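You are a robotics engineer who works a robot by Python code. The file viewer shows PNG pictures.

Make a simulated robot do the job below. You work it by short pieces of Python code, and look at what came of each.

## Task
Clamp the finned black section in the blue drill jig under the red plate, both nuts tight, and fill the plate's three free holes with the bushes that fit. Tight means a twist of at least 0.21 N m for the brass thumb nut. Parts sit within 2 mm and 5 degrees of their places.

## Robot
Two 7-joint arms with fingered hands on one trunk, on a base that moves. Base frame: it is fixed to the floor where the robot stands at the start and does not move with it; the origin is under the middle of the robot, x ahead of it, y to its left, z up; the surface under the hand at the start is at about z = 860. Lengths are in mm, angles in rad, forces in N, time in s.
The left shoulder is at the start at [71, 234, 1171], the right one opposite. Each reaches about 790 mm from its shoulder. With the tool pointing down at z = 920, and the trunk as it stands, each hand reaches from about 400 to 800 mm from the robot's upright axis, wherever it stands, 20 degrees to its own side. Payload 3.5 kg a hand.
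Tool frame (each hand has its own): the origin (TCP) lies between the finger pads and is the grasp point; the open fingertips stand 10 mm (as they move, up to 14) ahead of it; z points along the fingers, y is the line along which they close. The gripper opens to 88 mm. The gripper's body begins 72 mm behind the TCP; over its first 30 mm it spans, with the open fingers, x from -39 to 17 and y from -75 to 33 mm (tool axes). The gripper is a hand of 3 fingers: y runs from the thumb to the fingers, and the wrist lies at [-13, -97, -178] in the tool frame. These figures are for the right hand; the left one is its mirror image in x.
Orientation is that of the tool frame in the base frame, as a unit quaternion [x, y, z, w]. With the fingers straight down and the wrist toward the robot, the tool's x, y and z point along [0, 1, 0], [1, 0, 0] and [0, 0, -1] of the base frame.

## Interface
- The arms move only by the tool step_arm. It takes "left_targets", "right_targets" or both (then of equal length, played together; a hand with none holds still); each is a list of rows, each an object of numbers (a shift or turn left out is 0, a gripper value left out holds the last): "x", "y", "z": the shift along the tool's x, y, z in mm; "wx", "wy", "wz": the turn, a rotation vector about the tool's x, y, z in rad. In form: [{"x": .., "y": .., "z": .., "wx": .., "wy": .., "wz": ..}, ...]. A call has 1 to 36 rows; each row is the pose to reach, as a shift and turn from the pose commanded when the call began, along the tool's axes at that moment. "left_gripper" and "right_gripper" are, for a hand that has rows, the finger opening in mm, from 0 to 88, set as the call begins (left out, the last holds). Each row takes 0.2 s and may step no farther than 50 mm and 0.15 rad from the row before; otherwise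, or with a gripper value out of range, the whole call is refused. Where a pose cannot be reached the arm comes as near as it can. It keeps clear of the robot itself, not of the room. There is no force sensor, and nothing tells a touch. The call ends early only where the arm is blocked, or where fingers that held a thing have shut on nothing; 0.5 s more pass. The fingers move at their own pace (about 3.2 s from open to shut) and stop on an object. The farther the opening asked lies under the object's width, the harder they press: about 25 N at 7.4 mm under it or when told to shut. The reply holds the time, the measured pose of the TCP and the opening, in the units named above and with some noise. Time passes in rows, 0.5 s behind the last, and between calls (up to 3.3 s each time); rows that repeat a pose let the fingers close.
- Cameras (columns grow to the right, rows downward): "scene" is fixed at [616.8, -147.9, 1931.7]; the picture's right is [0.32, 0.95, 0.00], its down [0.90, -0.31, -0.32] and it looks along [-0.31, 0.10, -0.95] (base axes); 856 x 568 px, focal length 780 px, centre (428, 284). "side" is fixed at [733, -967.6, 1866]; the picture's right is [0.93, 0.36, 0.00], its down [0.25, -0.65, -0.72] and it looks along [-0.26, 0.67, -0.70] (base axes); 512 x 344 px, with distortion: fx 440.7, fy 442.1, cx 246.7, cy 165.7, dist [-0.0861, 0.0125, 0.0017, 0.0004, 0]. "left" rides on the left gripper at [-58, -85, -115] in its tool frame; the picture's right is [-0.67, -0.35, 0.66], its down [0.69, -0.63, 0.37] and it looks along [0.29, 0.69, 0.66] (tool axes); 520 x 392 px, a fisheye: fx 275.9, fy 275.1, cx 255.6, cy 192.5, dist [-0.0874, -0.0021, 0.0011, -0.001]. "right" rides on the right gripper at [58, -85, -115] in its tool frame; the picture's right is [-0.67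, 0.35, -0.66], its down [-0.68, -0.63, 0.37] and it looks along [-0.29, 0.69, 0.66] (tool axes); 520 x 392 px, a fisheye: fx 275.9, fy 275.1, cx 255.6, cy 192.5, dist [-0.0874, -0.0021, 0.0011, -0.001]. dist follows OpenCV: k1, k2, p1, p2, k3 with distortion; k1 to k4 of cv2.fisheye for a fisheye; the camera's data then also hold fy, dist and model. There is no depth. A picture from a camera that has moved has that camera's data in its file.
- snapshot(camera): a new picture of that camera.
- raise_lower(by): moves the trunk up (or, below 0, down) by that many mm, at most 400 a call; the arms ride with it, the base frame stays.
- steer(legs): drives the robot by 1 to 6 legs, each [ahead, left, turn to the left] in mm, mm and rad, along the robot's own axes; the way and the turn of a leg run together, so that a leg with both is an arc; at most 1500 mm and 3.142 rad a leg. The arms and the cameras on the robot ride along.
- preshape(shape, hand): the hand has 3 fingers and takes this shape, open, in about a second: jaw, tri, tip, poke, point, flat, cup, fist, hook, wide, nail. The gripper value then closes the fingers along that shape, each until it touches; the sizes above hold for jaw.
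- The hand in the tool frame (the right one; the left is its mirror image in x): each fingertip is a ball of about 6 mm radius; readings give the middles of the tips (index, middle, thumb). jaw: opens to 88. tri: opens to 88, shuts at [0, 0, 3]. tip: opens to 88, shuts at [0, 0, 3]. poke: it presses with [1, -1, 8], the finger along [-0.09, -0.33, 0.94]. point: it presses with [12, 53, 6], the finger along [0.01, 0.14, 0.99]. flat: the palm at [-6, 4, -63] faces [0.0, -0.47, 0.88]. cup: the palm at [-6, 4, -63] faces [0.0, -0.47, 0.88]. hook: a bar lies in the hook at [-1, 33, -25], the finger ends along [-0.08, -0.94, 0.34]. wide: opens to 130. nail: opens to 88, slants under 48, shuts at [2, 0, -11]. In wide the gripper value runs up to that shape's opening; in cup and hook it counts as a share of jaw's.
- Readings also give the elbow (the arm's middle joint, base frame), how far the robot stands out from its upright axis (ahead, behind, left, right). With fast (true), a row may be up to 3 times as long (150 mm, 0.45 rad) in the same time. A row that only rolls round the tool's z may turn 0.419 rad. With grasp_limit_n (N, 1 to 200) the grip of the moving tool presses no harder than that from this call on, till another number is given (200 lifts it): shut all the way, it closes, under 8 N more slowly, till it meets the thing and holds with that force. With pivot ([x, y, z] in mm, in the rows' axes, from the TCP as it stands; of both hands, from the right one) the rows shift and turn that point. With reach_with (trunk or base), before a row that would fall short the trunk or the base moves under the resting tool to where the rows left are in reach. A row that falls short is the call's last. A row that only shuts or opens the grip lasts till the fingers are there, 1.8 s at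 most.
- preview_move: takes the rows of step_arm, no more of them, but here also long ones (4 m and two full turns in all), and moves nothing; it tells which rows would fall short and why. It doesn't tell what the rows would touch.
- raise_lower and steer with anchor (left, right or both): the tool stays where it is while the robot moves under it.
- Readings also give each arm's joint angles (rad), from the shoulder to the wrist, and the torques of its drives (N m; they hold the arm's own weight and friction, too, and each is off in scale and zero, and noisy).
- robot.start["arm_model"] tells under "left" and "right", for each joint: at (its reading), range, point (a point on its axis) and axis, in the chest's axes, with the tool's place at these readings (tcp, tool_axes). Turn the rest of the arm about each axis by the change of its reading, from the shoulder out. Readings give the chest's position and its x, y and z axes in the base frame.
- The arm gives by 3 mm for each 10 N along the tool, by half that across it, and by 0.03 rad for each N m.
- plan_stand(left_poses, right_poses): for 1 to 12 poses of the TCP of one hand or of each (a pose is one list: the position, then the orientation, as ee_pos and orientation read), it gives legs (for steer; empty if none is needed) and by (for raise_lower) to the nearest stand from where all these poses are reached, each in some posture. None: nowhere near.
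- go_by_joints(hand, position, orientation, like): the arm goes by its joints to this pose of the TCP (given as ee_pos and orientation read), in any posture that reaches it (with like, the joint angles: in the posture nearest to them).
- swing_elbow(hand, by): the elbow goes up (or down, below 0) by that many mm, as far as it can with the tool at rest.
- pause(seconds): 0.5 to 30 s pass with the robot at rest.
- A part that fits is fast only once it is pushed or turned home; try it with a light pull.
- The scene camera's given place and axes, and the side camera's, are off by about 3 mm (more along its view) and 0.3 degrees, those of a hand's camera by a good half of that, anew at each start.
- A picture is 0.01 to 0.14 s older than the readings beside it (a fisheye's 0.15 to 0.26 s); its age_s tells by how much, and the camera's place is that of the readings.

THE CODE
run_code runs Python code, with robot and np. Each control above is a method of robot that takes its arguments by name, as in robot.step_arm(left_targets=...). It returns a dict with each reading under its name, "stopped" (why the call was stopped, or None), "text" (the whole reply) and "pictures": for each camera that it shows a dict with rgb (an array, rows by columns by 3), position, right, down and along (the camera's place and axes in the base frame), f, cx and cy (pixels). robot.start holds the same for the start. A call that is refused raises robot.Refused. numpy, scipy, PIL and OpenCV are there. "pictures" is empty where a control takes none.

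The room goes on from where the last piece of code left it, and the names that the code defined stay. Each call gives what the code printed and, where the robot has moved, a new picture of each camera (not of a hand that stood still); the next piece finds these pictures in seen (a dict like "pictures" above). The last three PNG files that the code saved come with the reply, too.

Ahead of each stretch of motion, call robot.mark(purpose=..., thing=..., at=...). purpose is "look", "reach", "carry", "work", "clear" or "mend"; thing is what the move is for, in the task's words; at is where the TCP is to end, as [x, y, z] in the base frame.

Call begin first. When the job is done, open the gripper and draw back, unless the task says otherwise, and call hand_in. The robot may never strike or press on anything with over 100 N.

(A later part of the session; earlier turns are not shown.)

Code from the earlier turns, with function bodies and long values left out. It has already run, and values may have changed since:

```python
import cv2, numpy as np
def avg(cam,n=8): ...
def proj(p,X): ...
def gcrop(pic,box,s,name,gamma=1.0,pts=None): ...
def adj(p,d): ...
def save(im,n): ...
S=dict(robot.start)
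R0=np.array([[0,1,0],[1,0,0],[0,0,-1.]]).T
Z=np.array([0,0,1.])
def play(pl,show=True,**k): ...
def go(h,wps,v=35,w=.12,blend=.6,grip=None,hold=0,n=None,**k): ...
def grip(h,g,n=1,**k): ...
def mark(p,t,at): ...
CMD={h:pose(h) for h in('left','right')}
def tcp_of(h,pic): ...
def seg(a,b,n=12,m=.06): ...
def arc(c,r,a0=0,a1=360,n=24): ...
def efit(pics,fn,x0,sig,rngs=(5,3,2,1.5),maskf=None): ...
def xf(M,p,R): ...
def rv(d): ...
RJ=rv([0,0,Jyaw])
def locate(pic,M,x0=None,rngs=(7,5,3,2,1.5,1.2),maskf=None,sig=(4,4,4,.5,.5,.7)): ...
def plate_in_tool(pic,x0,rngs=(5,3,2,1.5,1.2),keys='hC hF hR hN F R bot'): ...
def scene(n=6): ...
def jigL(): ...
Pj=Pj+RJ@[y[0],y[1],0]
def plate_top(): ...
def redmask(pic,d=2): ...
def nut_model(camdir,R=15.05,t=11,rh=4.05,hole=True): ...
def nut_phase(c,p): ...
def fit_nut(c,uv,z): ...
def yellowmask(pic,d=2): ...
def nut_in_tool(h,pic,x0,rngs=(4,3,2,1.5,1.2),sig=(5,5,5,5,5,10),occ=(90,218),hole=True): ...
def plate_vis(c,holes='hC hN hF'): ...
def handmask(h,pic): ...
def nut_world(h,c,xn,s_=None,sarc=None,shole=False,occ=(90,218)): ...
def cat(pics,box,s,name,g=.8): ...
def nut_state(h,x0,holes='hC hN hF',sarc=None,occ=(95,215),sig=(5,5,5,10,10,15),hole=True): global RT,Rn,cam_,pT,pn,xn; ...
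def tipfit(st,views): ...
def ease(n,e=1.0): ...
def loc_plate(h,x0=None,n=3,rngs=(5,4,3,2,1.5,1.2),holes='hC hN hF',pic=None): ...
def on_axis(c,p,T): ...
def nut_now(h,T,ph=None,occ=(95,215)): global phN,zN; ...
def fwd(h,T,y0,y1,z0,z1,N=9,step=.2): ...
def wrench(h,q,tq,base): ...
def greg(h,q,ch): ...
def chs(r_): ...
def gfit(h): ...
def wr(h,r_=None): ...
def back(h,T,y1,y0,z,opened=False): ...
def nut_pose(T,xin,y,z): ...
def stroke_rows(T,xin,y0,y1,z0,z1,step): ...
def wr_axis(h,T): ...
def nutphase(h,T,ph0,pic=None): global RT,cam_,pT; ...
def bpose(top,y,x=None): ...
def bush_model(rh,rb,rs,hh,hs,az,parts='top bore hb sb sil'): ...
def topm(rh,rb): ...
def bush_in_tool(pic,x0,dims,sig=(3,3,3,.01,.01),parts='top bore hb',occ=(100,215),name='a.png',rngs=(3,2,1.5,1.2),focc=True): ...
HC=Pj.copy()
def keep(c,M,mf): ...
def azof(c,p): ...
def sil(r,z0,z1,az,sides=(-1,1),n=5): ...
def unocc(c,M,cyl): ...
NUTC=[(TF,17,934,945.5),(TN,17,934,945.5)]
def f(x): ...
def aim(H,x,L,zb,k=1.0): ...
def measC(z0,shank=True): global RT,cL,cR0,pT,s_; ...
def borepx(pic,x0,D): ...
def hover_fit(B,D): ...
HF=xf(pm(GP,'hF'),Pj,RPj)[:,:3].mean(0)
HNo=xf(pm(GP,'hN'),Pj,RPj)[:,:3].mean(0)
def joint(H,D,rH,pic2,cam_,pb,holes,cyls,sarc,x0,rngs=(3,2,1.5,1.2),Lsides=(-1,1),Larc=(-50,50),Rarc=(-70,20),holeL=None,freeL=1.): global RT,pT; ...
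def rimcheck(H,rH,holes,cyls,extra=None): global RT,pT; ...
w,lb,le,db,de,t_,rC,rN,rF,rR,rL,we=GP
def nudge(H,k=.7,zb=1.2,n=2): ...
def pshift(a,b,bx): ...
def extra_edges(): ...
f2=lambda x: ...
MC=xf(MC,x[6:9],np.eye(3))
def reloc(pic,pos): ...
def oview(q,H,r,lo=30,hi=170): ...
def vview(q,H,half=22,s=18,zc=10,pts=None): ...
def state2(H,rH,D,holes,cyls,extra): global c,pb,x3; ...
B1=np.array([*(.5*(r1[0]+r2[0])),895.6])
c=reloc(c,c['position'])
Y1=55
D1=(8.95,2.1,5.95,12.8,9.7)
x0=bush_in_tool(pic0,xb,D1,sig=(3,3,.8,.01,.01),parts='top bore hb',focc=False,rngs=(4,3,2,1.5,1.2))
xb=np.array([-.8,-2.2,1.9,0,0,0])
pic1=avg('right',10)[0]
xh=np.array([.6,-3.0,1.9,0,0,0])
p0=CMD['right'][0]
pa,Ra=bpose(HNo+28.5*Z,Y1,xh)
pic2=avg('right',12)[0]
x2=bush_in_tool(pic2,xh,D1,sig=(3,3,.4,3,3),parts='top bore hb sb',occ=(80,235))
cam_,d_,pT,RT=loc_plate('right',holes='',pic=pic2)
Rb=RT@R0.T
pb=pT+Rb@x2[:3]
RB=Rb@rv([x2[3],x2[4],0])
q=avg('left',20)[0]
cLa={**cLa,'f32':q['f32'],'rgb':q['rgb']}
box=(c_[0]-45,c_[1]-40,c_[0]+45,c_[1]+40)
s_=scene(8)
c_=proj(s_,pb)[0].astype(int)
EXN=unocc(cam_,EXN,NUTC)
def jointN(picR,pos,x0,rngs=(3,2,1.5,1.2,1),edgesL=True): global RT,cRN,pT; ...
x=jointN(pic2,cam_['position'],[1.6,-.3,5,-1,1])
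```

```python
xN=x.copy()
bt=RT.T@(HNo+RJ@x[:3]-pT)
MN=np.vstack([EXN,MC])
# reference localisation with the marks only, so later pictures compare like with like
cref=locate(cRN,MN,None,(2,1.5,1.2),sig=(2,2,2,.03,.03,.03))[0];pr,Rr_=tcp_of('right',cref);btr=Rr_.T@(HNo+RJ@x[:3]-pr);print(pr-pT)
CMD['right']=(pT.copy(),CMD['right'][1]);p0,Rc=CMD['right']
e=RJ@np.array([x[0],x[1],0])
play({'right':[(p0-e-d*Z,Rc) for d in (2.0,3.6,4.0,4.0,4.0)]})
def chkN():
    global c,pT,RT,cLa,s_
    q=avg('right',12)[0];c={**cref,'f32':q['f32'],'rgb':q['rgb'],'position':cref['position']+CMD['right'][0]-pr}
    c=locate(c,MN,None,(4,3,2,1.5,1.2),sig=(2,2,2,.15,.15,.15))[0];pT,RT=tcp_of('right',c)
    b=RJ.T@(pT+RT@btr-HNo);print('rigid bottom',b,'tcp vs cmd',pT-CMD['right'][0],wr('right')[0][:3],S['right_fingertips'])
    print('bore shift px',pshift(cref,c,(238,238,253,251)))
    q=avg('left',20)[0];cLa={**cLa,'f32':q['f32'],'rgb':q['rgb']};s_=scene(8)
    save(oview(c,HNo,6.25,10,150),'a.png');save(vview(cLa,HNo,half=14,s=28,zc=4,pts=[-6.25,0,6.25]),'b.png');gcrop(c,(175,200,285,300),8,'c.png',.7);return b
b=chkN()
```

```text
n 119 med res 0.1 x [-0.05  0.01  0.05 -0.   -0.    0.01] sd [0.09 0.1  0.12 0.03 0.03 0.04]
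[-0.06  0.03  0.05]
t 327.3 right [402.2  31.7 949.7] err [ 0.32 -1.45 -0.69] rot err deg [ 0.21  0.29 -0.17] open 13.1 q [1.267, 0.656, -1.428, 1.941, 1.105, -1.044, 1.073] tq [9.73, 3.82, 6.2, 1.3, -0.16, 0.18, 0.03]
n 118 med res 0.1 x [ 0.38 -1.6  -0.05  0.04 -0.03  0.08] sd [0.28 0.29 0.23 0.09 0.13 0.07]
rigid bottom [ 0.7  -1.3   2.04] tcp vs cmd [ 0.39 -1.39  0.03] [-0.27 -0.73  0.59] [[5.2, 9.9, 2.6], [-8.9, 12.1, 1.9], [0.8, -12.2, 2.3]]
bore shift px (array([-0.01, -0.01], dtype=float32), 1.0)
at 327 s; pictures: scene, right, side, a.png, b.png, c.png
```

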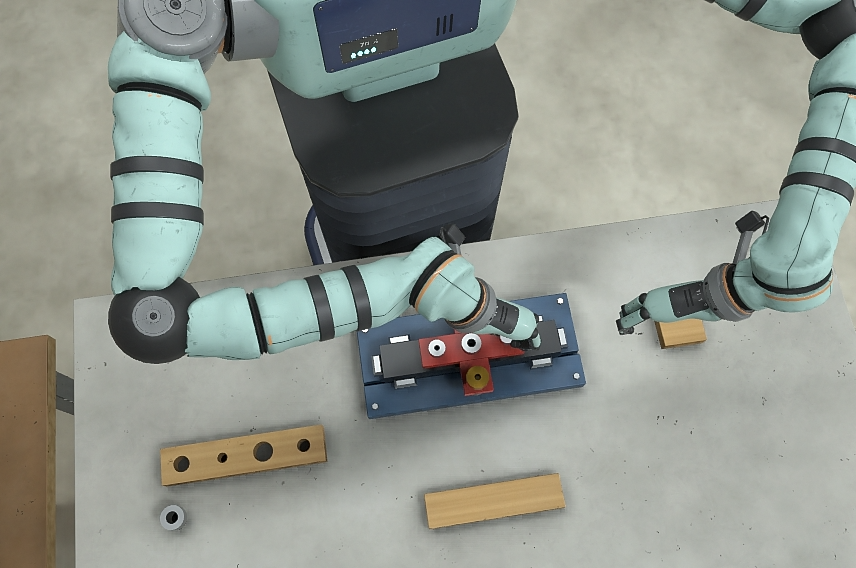

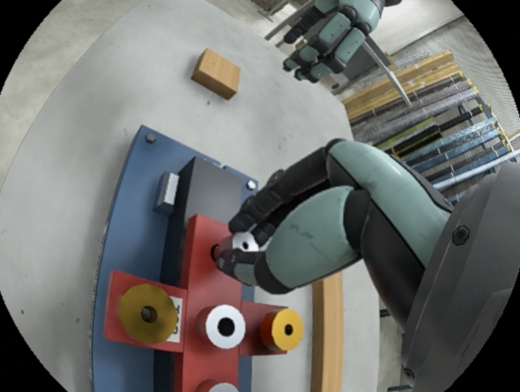

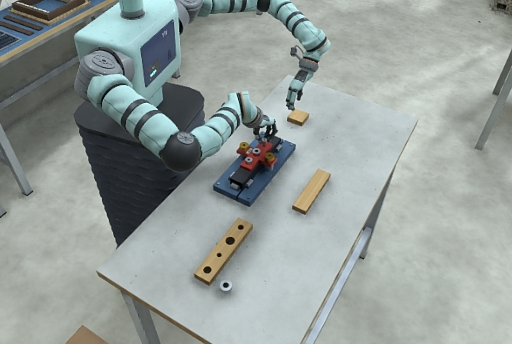

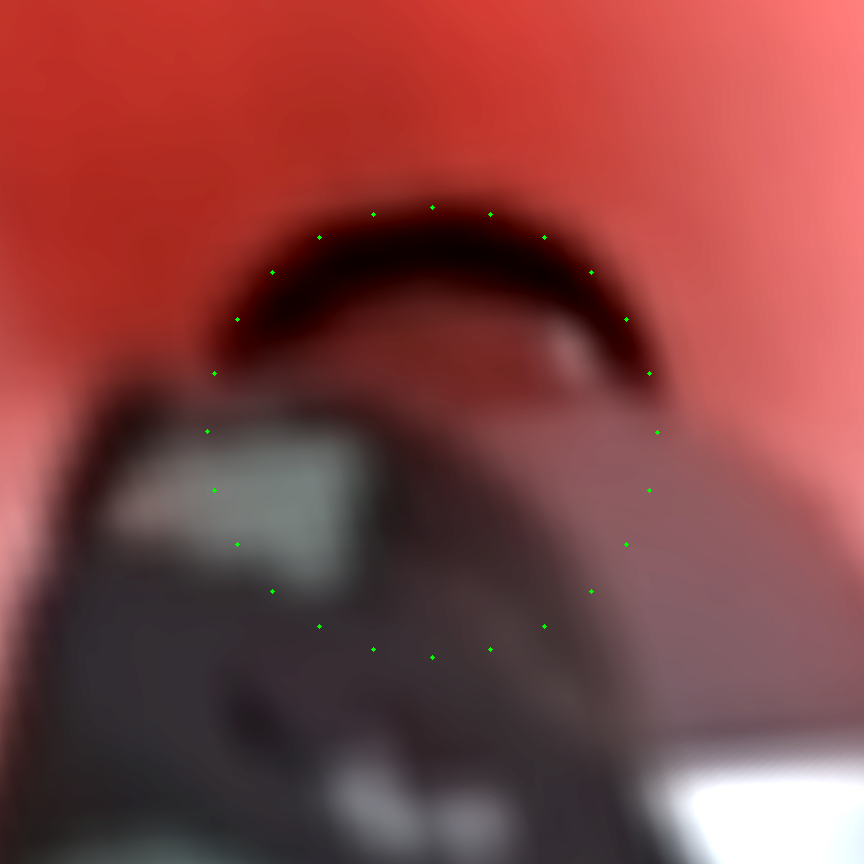

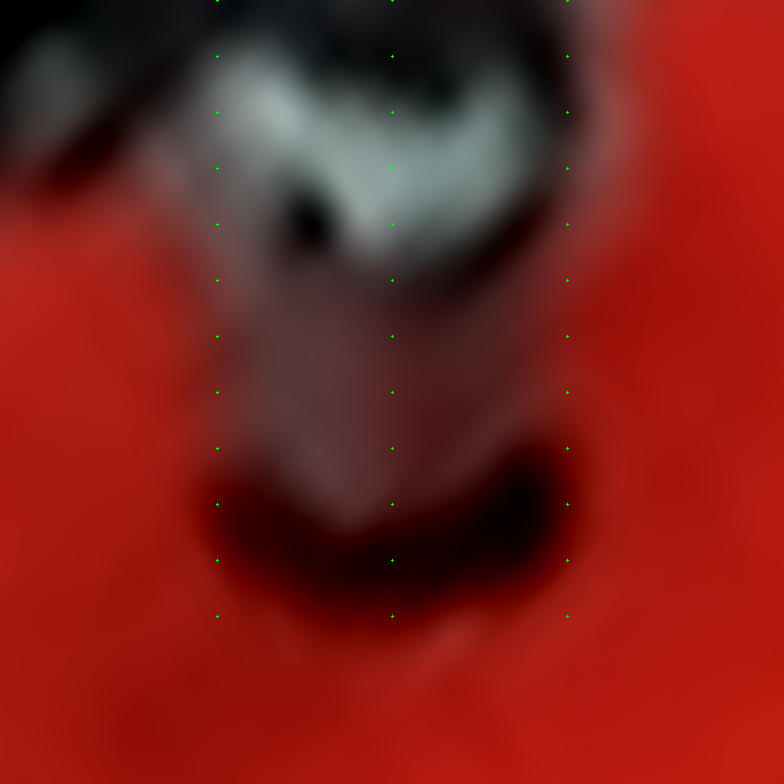

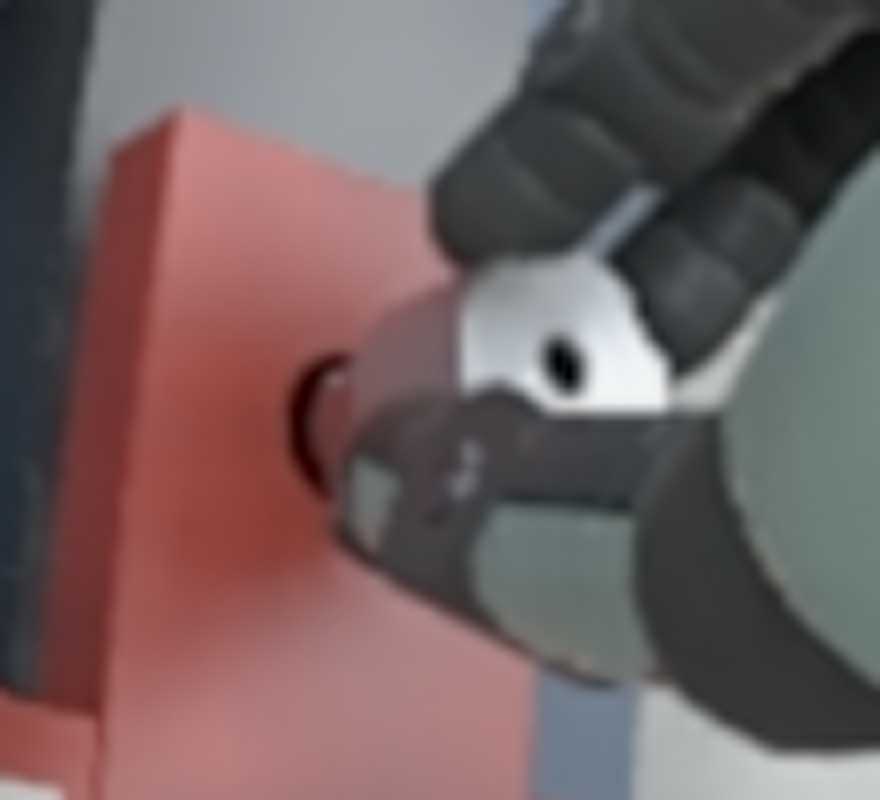

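```python
x=jointN(c,c['position'],[*b,xN[3],xN[4]],rngs=(1.2,1,.8))
bj=x[:3];print(b,bj)
bm=.5*(b+bj) if np.linalg.norm(b-bj)<.8 else b
pT,RT=tcp_of('right',c);btr=RT.T@(HNo+RJ@bm-pT)
CMD['right']=(pT.copy(),CMD['right'][1]);p0,Rc=CMD['right']
e=RJ@np.array([bm[0],bm[1]+.1,bm[2]-1.5])
play({'right':[(p0-k*e,Rc) for k in (.25,.5,.75,1,1,1)]})
b=chkN()
```

```text
n 263 med res 0.1 x [ 0.49 -1.1   2.5  -1.67  0.59 -0.11 -0.07 -0.06  0.02 -0.05  0.01 -0.11  0.03 -0.11 -0.08 22.43] sd [0.12 0.16 0.17 0.55 0.38 0.28 0.25 0.23 0.08 0.13 0.06 0.08 0.25 0.18 0.06 0.19]
tcp [402.25  31.75 950.45] [ 0.37 -1.4   0.06] top in tool [-0.31 -2.52  3.04]
[ 0.7  -1.3   2.04] [ 0.49 -1.1   2.5 ]
t 328.6 right [402.3  34.6 949.6] err [ 0.42  1.65 -0.05] rot err deg [ 0.21  0.29 -0.17] open 13.1 q [1.267, 0.651, -1.428, 1.936, 1.103, -1.044, 1.073] tq [9.89, 4.42, 6.08, 1.36, -0.18, 0.19, 0.04]
n 118 med res 0.1 x [ 0.43 -0.04 -0.37  0.03 -0.03  0.1 ] sd [0.27 0.28 0.24 0.09 0.13 0.07]
rigid bottom [0.37 0.16 1.19] tcp vs cmd [ 0.41  0.19 -0.31] [-0.3  -0.54  0.43] [[5.2, 9.9, 2.6], [-8.9, 12.1, 1.9], [0.8, -12.2, 2.3]]
bore shift px (array([ 0.01, -0.  ], dtype=float32), 1.0)
at 329 s; pictures: scene, side, a.png, b.png, c.png
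```

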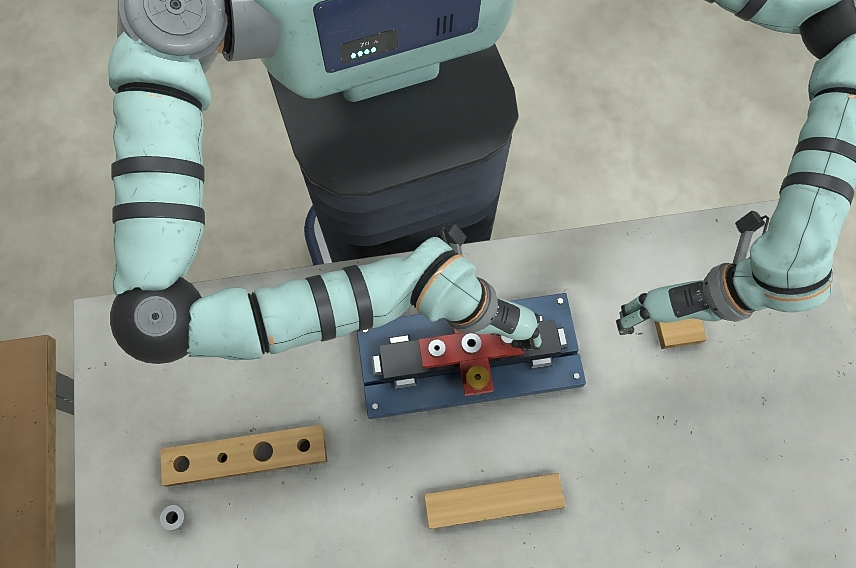

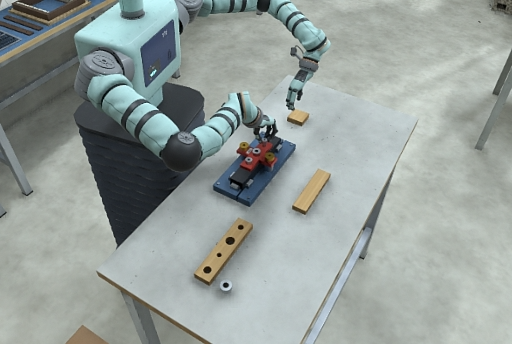

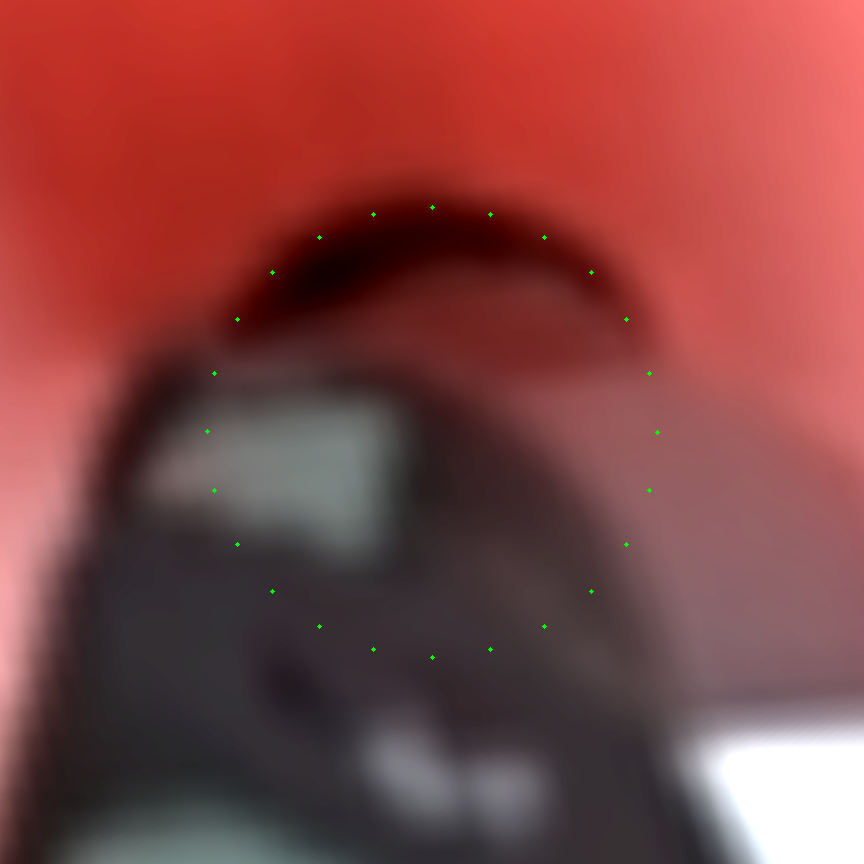

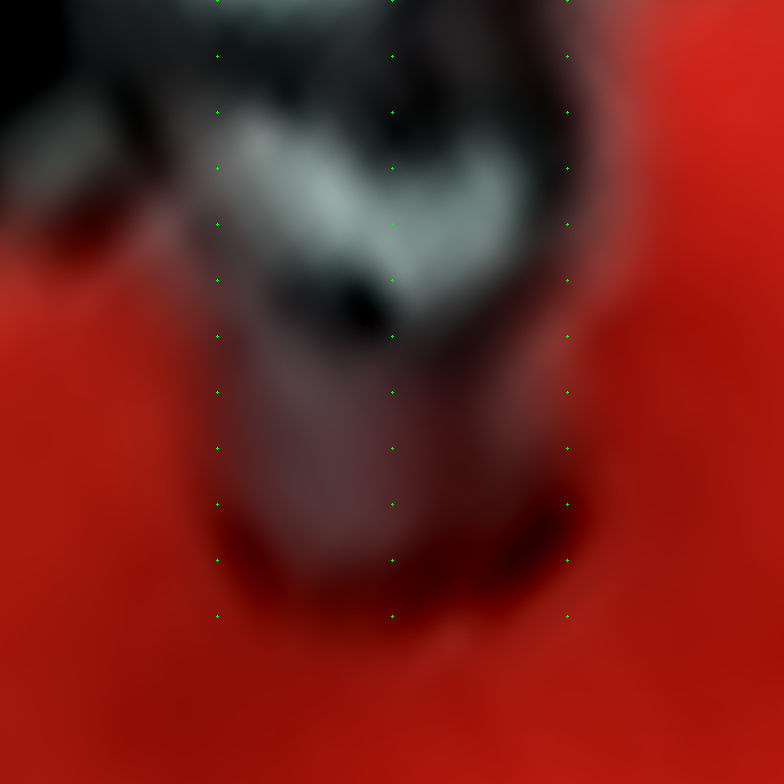

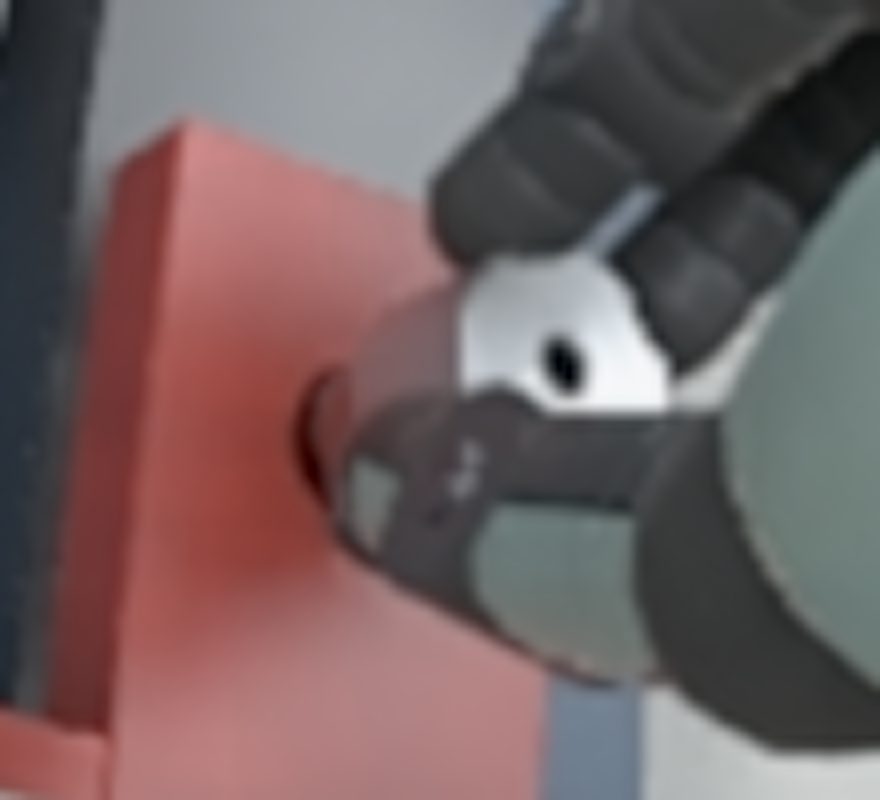

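```python
CMD['right']=(pT.copy(),CMD['right'][1]);p0,Rc=CMD['right']
play({'right':[(p0+RJ@np.array([-v_,0,-d]),Rc) for v_,d in ((.25,.3),(.38,.9),(.38,1.6),(.38,2.5),(.38,3.2),(.38,3.2))]})
b=chkN()
```

```text
t 329.9 right [401.   33.  947.3] err [-0.92 -0.21  1.16] rot err deg [ 0.21  0.29 -0.17] open 13.1 q [1.26, 0.649, -1.429, 1.936, 1.094, -1.042, 1.073] tq [9.6, 4.42, 6.16, 1.47, -0.18, 0.2, 0.03]
n 118 med res 0.1 x [-0.19 -0.83  0.92  0.05 -0.05  0.09] sd [0.28 0.3  0.25 0.1  0.13 0.08]
rigid bottom [-0.06 -0.42 -0.98] tcp vs cmd [-0.16 -0.57  1.03] [-0.23 -0.51  0.32] [[5.2, 9.9, 2.6], [-8.9, 12.1, 1.9], [0.8, -12.2, 2.3]]
bore shift px (array([0.01, 0.  ], dtype=float32), 1.0)
at 330 s; pictures: scene, side, a.png, b.png, c.png
```

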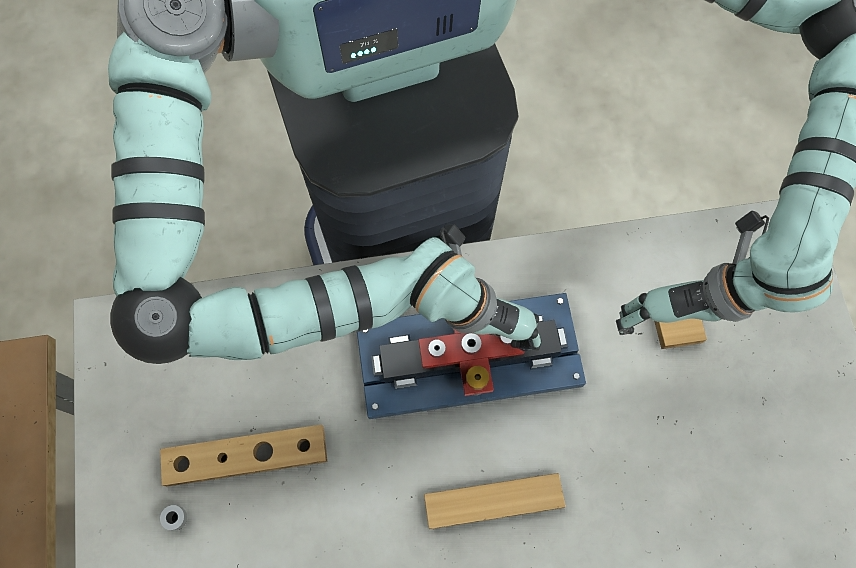

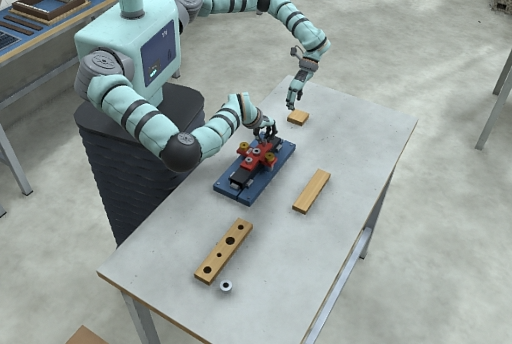

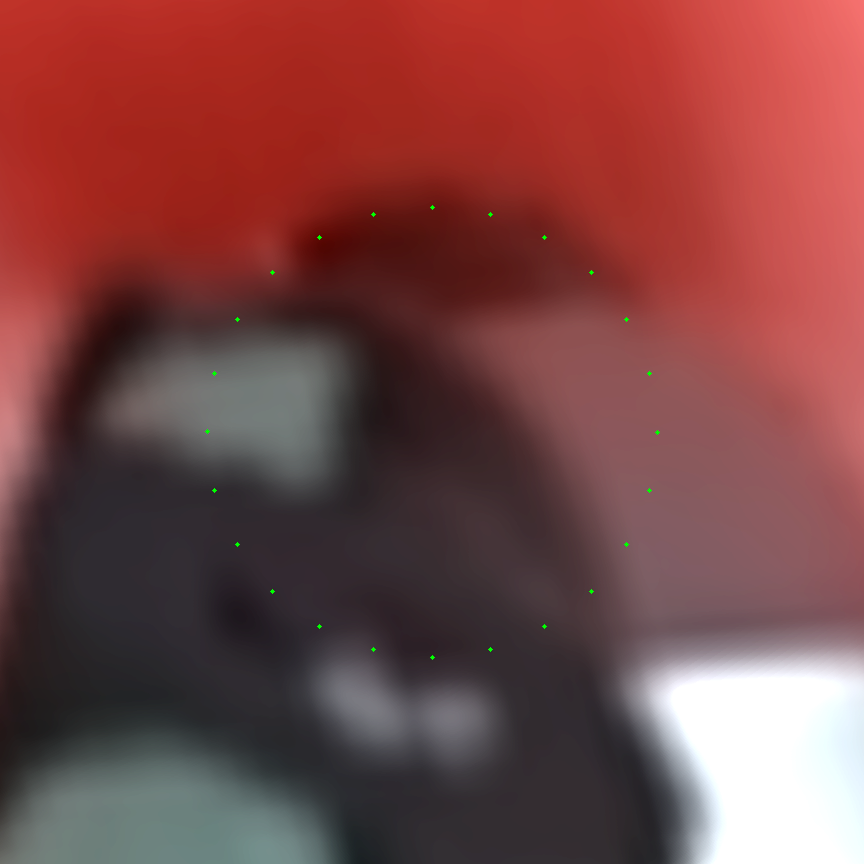

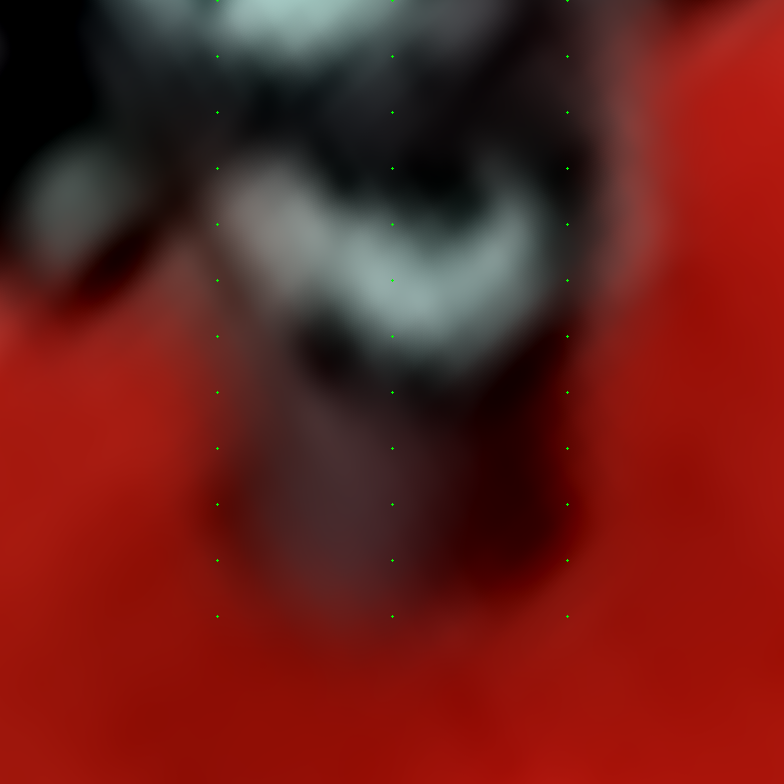

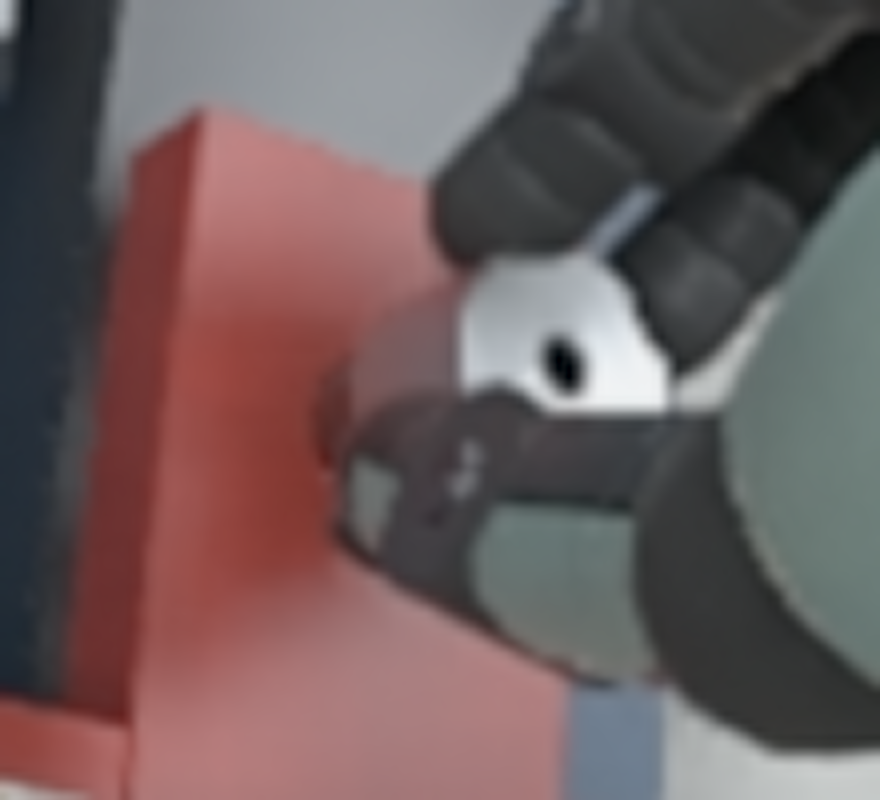

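```python
p0,Rc=CMD['right']
play({'right':[(p0+RJ@np.array([0,0,-d]),Rc) for d in (.8,1.8,2.8,2.8)]})
b=chkN()
if wr('right')[0][2]<1.6:
    p0,Rc=CMD['right'];dz=b[2]+9.8+.5
    play({'right':[(p0+RJ@np.array([-.1*k,-.2*k,-dz*k]),Rc) for k in (.25,.6,.9,1,1)]})
    b=chkN()
```

```text
t 331.0 right [400.3  33.7 942.9] err [-1.62  0.49 -0.44] rot err deg [ 0.21  0.29 -0.17] open 13.1 q [1.253, 0.646, -1.431, 1.929, 1.087, -1.038, 1.07] tq [9.53, 3.3, 6.04, 1.55, -0.26, 0.14, 0.07]
n 118 med res 0.1 x [ 0.16 -0.73  0.74  0.05 -0.04  0.08] sd [0.26 0.27 0.23 0.09 0.13 0.07]
rigid bottom [ 0.27 -0.29 -3.96] tcp vs cmd [ 0.19 -0.5   0.85] [-0.64 -1.31  1.24] [[5.2, 9.9, 2.6], [-8.9, 12.1, 1.9], [0.8, -12.2, 2.3]]
bore shift px (array([-0.03, -0.02], dtype=float32), 0.999)
t 332.1 right [400.8  33.2 939.6] err [-0.99  0.17  2.6 ] rot err deg [ 0.21  0.29 -0.17] open 11.4 q [1.243, 0.639, -1.435, 1.92, 1.073, -1.033, 1.068] tq [9.66, 3.91, 5.61, 1.39, -0.08, 0.16, 0.05]
n 115 med res 0.1 x [-0.66  0.1   1.34  0.07 -0.14  0.04] sd [0.37 0.28 0.34 0.09 0.19 0.07]
rigid bottom [-0.52  0.21 -9.53] tcp vs cmd [-0.39  0.31  1.61] [-0.04 -0.63  1.43] [[5.3, 9.3, 3.0], [-8.9, 12.1, 1.9], [0.2, -12.8, 3.1]]
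bore shift px (array([0.18, 0.86], dtype=float32), 0.957)
at 332 s; pictures: scene, right, side, a.png, b.png, c.png
```

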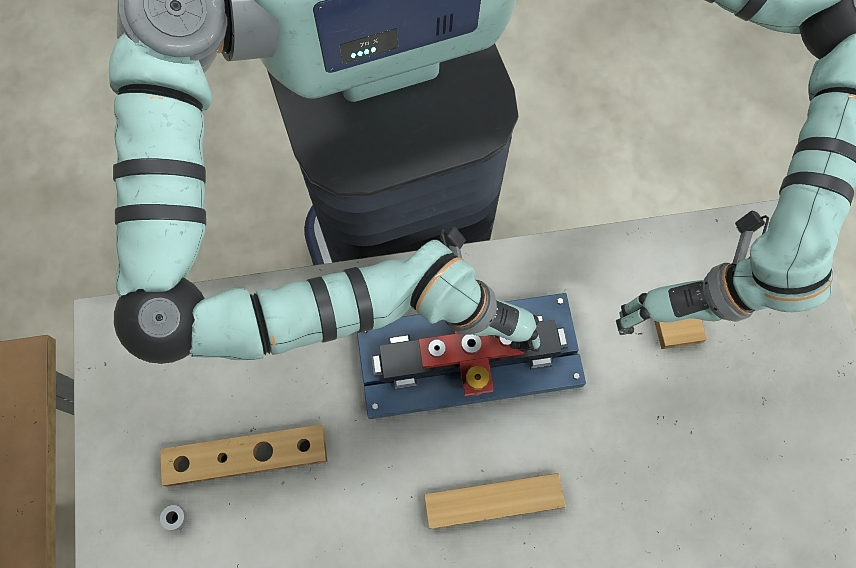

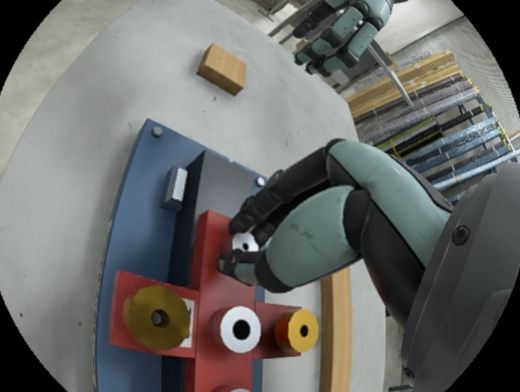

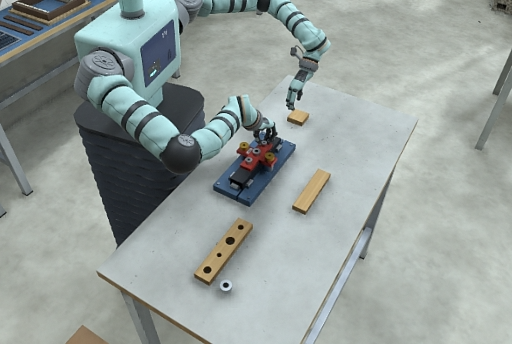

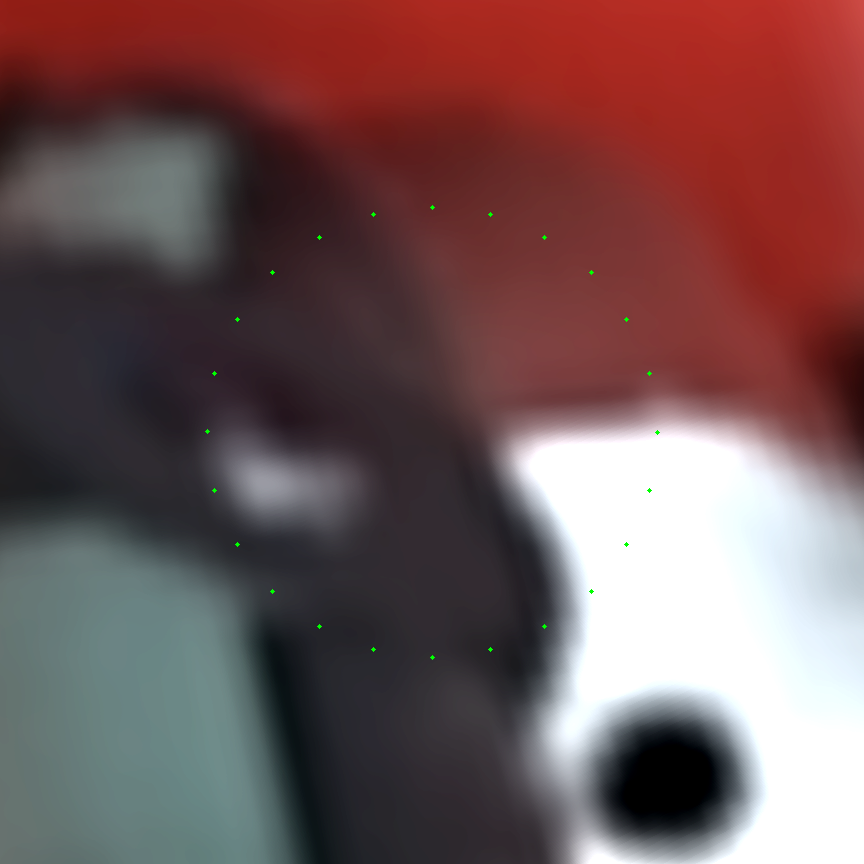

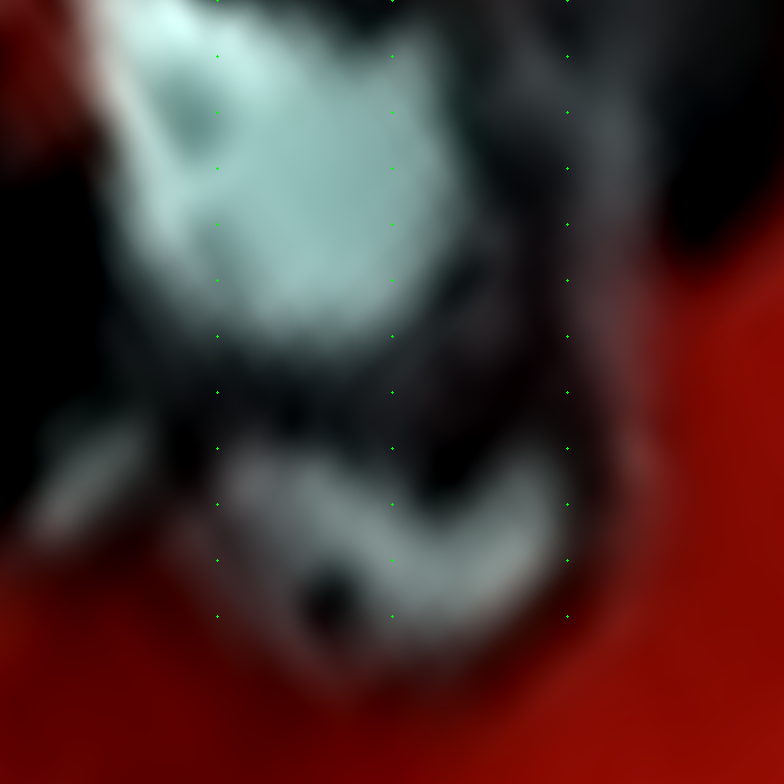

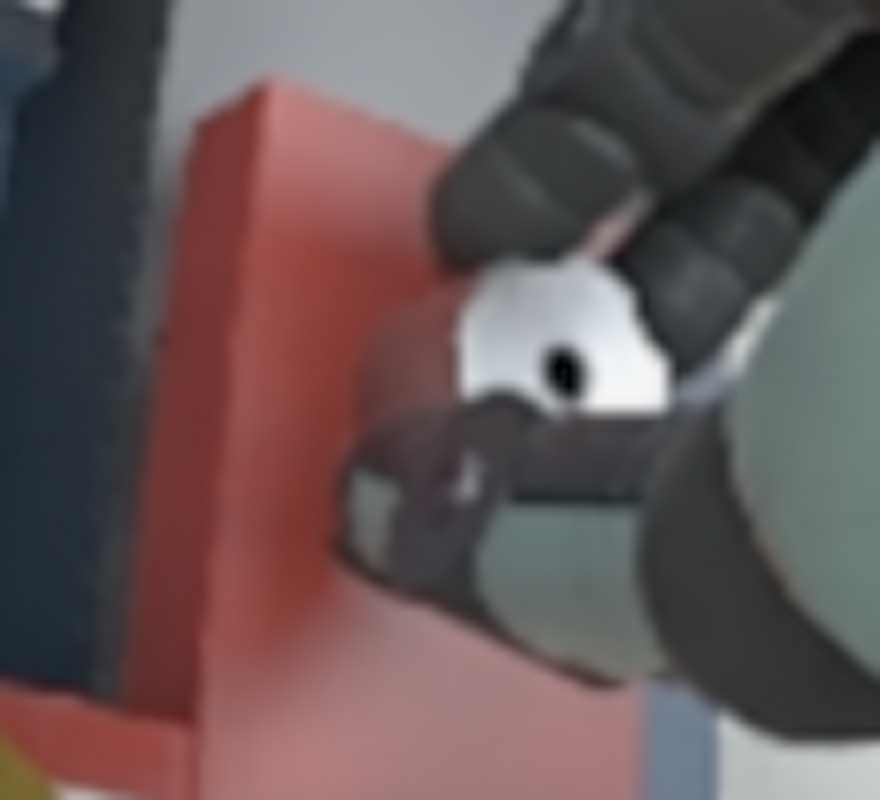

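```python
p0,Rc=CMD['right'];pe=np.array([420,-200,1000.])
mark('clear','small bush',pe)
grip('right',26,1)
q=avg('right',12)[0];c={**c,'f32':q['f32'],'rgb':q['rgb']};c=locate(c,MN,None,(4,3,2,1.5,1.2),sig=(2,2,2,.15,.15,.15))[0];pT,RT=tcp_of('right',c)
xs=bush_in_tool(c,np.array([-.3,-3,2.7,0,0]),D1,sig=(3,3,3,.5,.5),parts='top bore',focc=False,name='b.png');tp=RJ.T@(pT+RT@R0.T@xs[:3]-HNo);print('bush top rel hole',tp)
if tp[2]<13.6:
    go('right',[(p0+28*Z,Rc,11),(np.array([405,-30,990.]),Rc,32),(pe,Rc,36)],hold=1)
```

```text
t 333.5 right [400.8  33.3 939.3] err [-0.99  0.27  2.3 ] rot err deg [ 0.21  0.29 -0.17] open 24.2 q [1.243, 0.639, -1.435, 1.92, 1.072, -1.033, 1.068] tq [9.78, 3.79, 5.93, 1.34, -0.15, 0.18, 0.03]
[[5.4, 18.0, 2.7], [-9.7, 19.4, 3.0], [0.7, -20.4, 3.0]]
n 116 med res 0.09 x [-0.16 -0.41 -0.32  0.15 -0.03  0.09] sd [0.24 0.31 0.23 0.1  0.12 0.08]
n 47 med res 0.1 x [-1.32 -2.64  4.08 -0.13 -0.24] sd [0.55 0.37 0.73 0.48 0.54]
bush top rel hole [-0.87 -0.02 13.93]
at 334 s; pictures: scene, right, side, b.png
```

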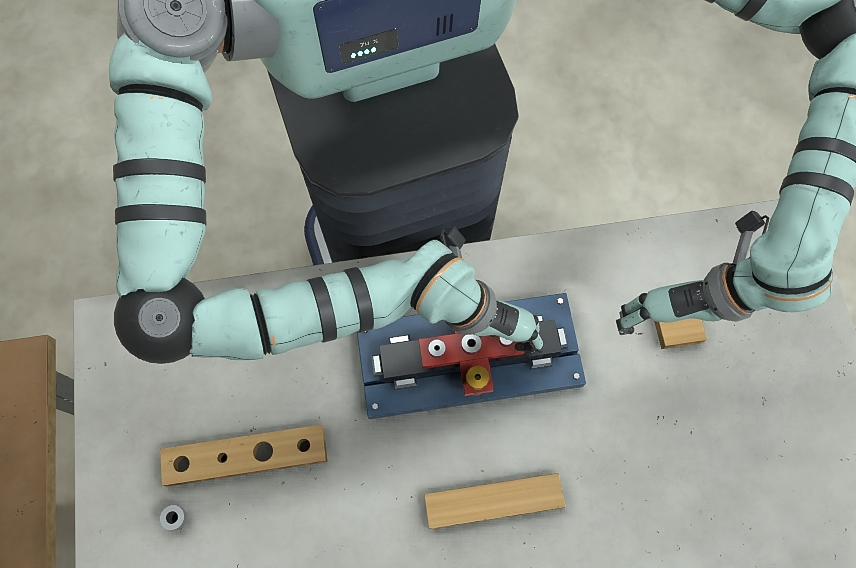

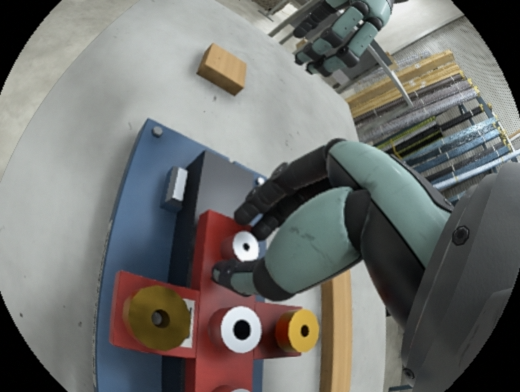

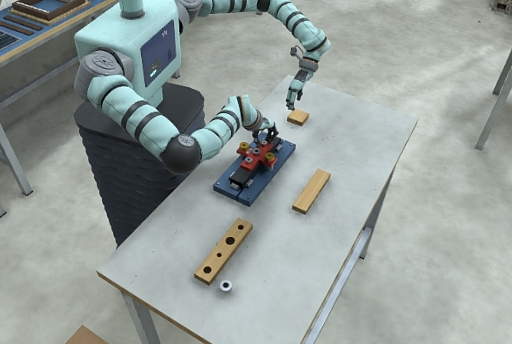

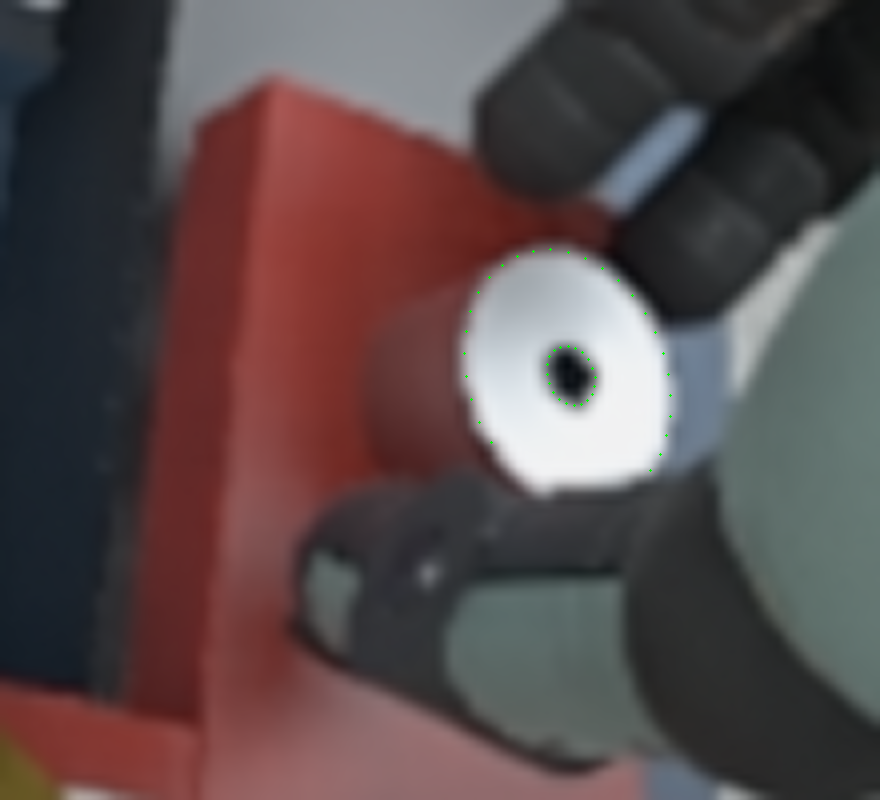

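```python
aR=azof(c,HNo)
f3=lambda x:[(c,np.vstack([arc(HNo+[x[0],x[1],x[2]],x[4],aR+100,aR+380,30),arc(HNo+[x[0],x[1],x[2]],2.1,0,360,12),arc(HNo+[x[0],x[1],x[3]],x[4],aR-75,aR+25,14)]))]
x=efit(None,f3,[0,0,13,0,9],[.15,.15,3,3,.3],(2,1.5,1.2,1));gcrop(c,(175,200,285,300),8,'a.png',.7,proj(c,f3(x)[0][1][:,:3]))
q=avg('left',20)[0];cLa={**cLa,'f32':q['f32'],'rgb':q['rgb']};save(vview(cLa,HNo,half=18,s=22,zc=6,pts=[-9,9]),'b.png')
```

```text
n 55 med res 0.08 x [-0.01  0.45 12.93  0.37  9.05] sd [0.15 0.08 0.19 0.24 0.05]
at 334 s; pictures: a.png, b.png
```

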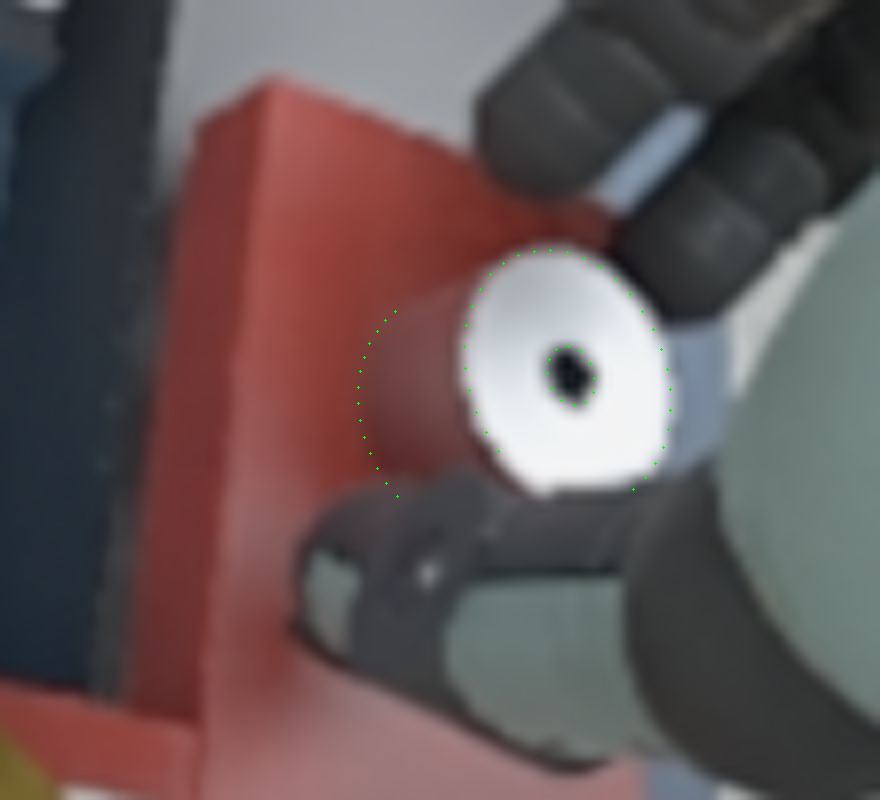

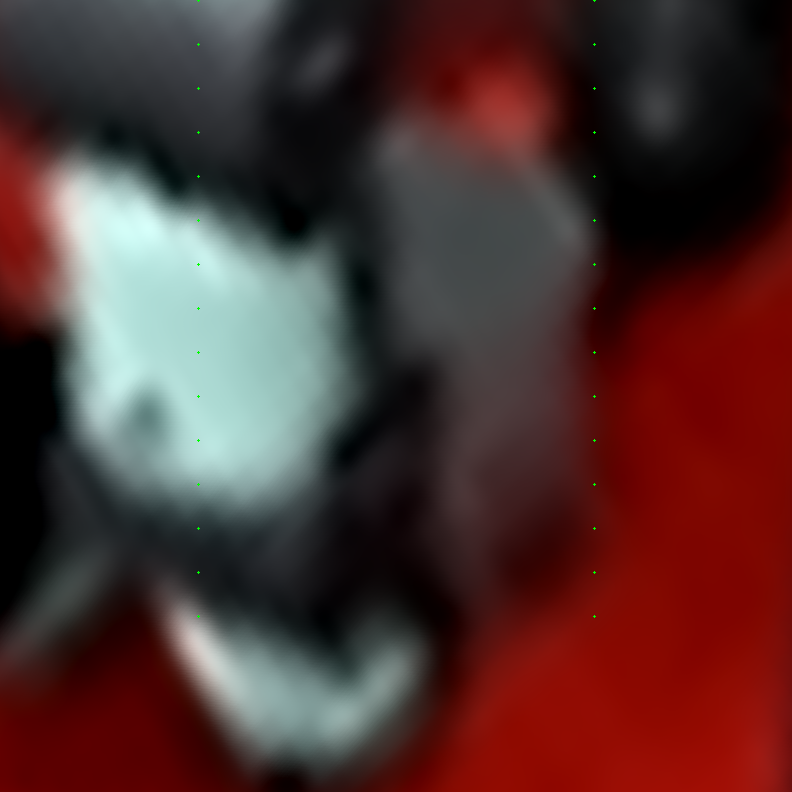

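```python
p0,Rc=CMD['right']
go('right',[(p0+28*Z,Rc,11),(np.array([405,-30,990.]),Rc,32),(pe,Rc,36)],hold=1)
s_=scene(16);q=avg('left',20)[0];cLa={**cLa,'f32':q['f32'],'rgb':q['rgb']}
q=avg('right',12)[0];cyl=NUTC+[(HC,15,929,942),(HF,13,929,942),(HNo,11,929,942)]
Mq=unocc(q,plate_vis(q,''),cyl);cq=locate(q,Mq,None,(6,4,3,2,1.5),maskf=redmask(q),sig=(2,2,2,.2,.2,.2))[0]
for nm,H,rh,rb in (('N',HNo,9,2.1),('C',HC,13,5.5),('F',HF,11,3.7)):
    print(nm,end=' ');efit(None,lambda x:[(k,xf(topm(rh,rb),H+x,np.eye(3))) for k in (s_,cLa,cq)],[0,0,12.7],[2,2,2],(1.5,1.2,1))
gcrop(s_,(345,280,600,430),4,'a.png',.8)
c_=proj(cLa,HC)[0].astype(int);gcrop(cLa,(max(c_[0]-90,0),c_[1]-70,c_[0]+110,min(c_[1]+110,392)),5,'b.png',.75)
c_=proj(cq,HC)[0].astype(int);gcrop(cq,(max(c_[0]-110,0),max(c_[1]-70,0),c_[0]+100,c_[1]+150),4,'c.png',.75)
```

```text
t 337.0 right [ 419.5 -198.7 1001.1] err [-0.5  1.3  1.1] rot err deg [ 0.29  0.15 -0.17] open 24.3 q [1.203, 1.4, -1.388, 2.114, 1.63, -0.702, 0.23] tq [7.82, 6.43, 5.68, 0.45, -0.01, 0.3, 0.06]
n 56 med res 0.11 x [ 2.06  1.53 -1.89  0.12  0.03 -0.04] sd [0.9  0.45 1.08 0.17 0.16 0.14]
N n 180 med res 0.09 x [-0.17  0.56 12.78] sd [0.05 0.06 0.05]
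C n 180 med res 0.1 x [-0.44 -0.1  12.69] sd [0.06 0.06 0.06]
F n 176 med res 0.18 x [-0.44  0.3  12.49] sd [0.06 0.08 0.08]
at 337 s; pictures: scene, right, side, a.png, b.png, c.png
```

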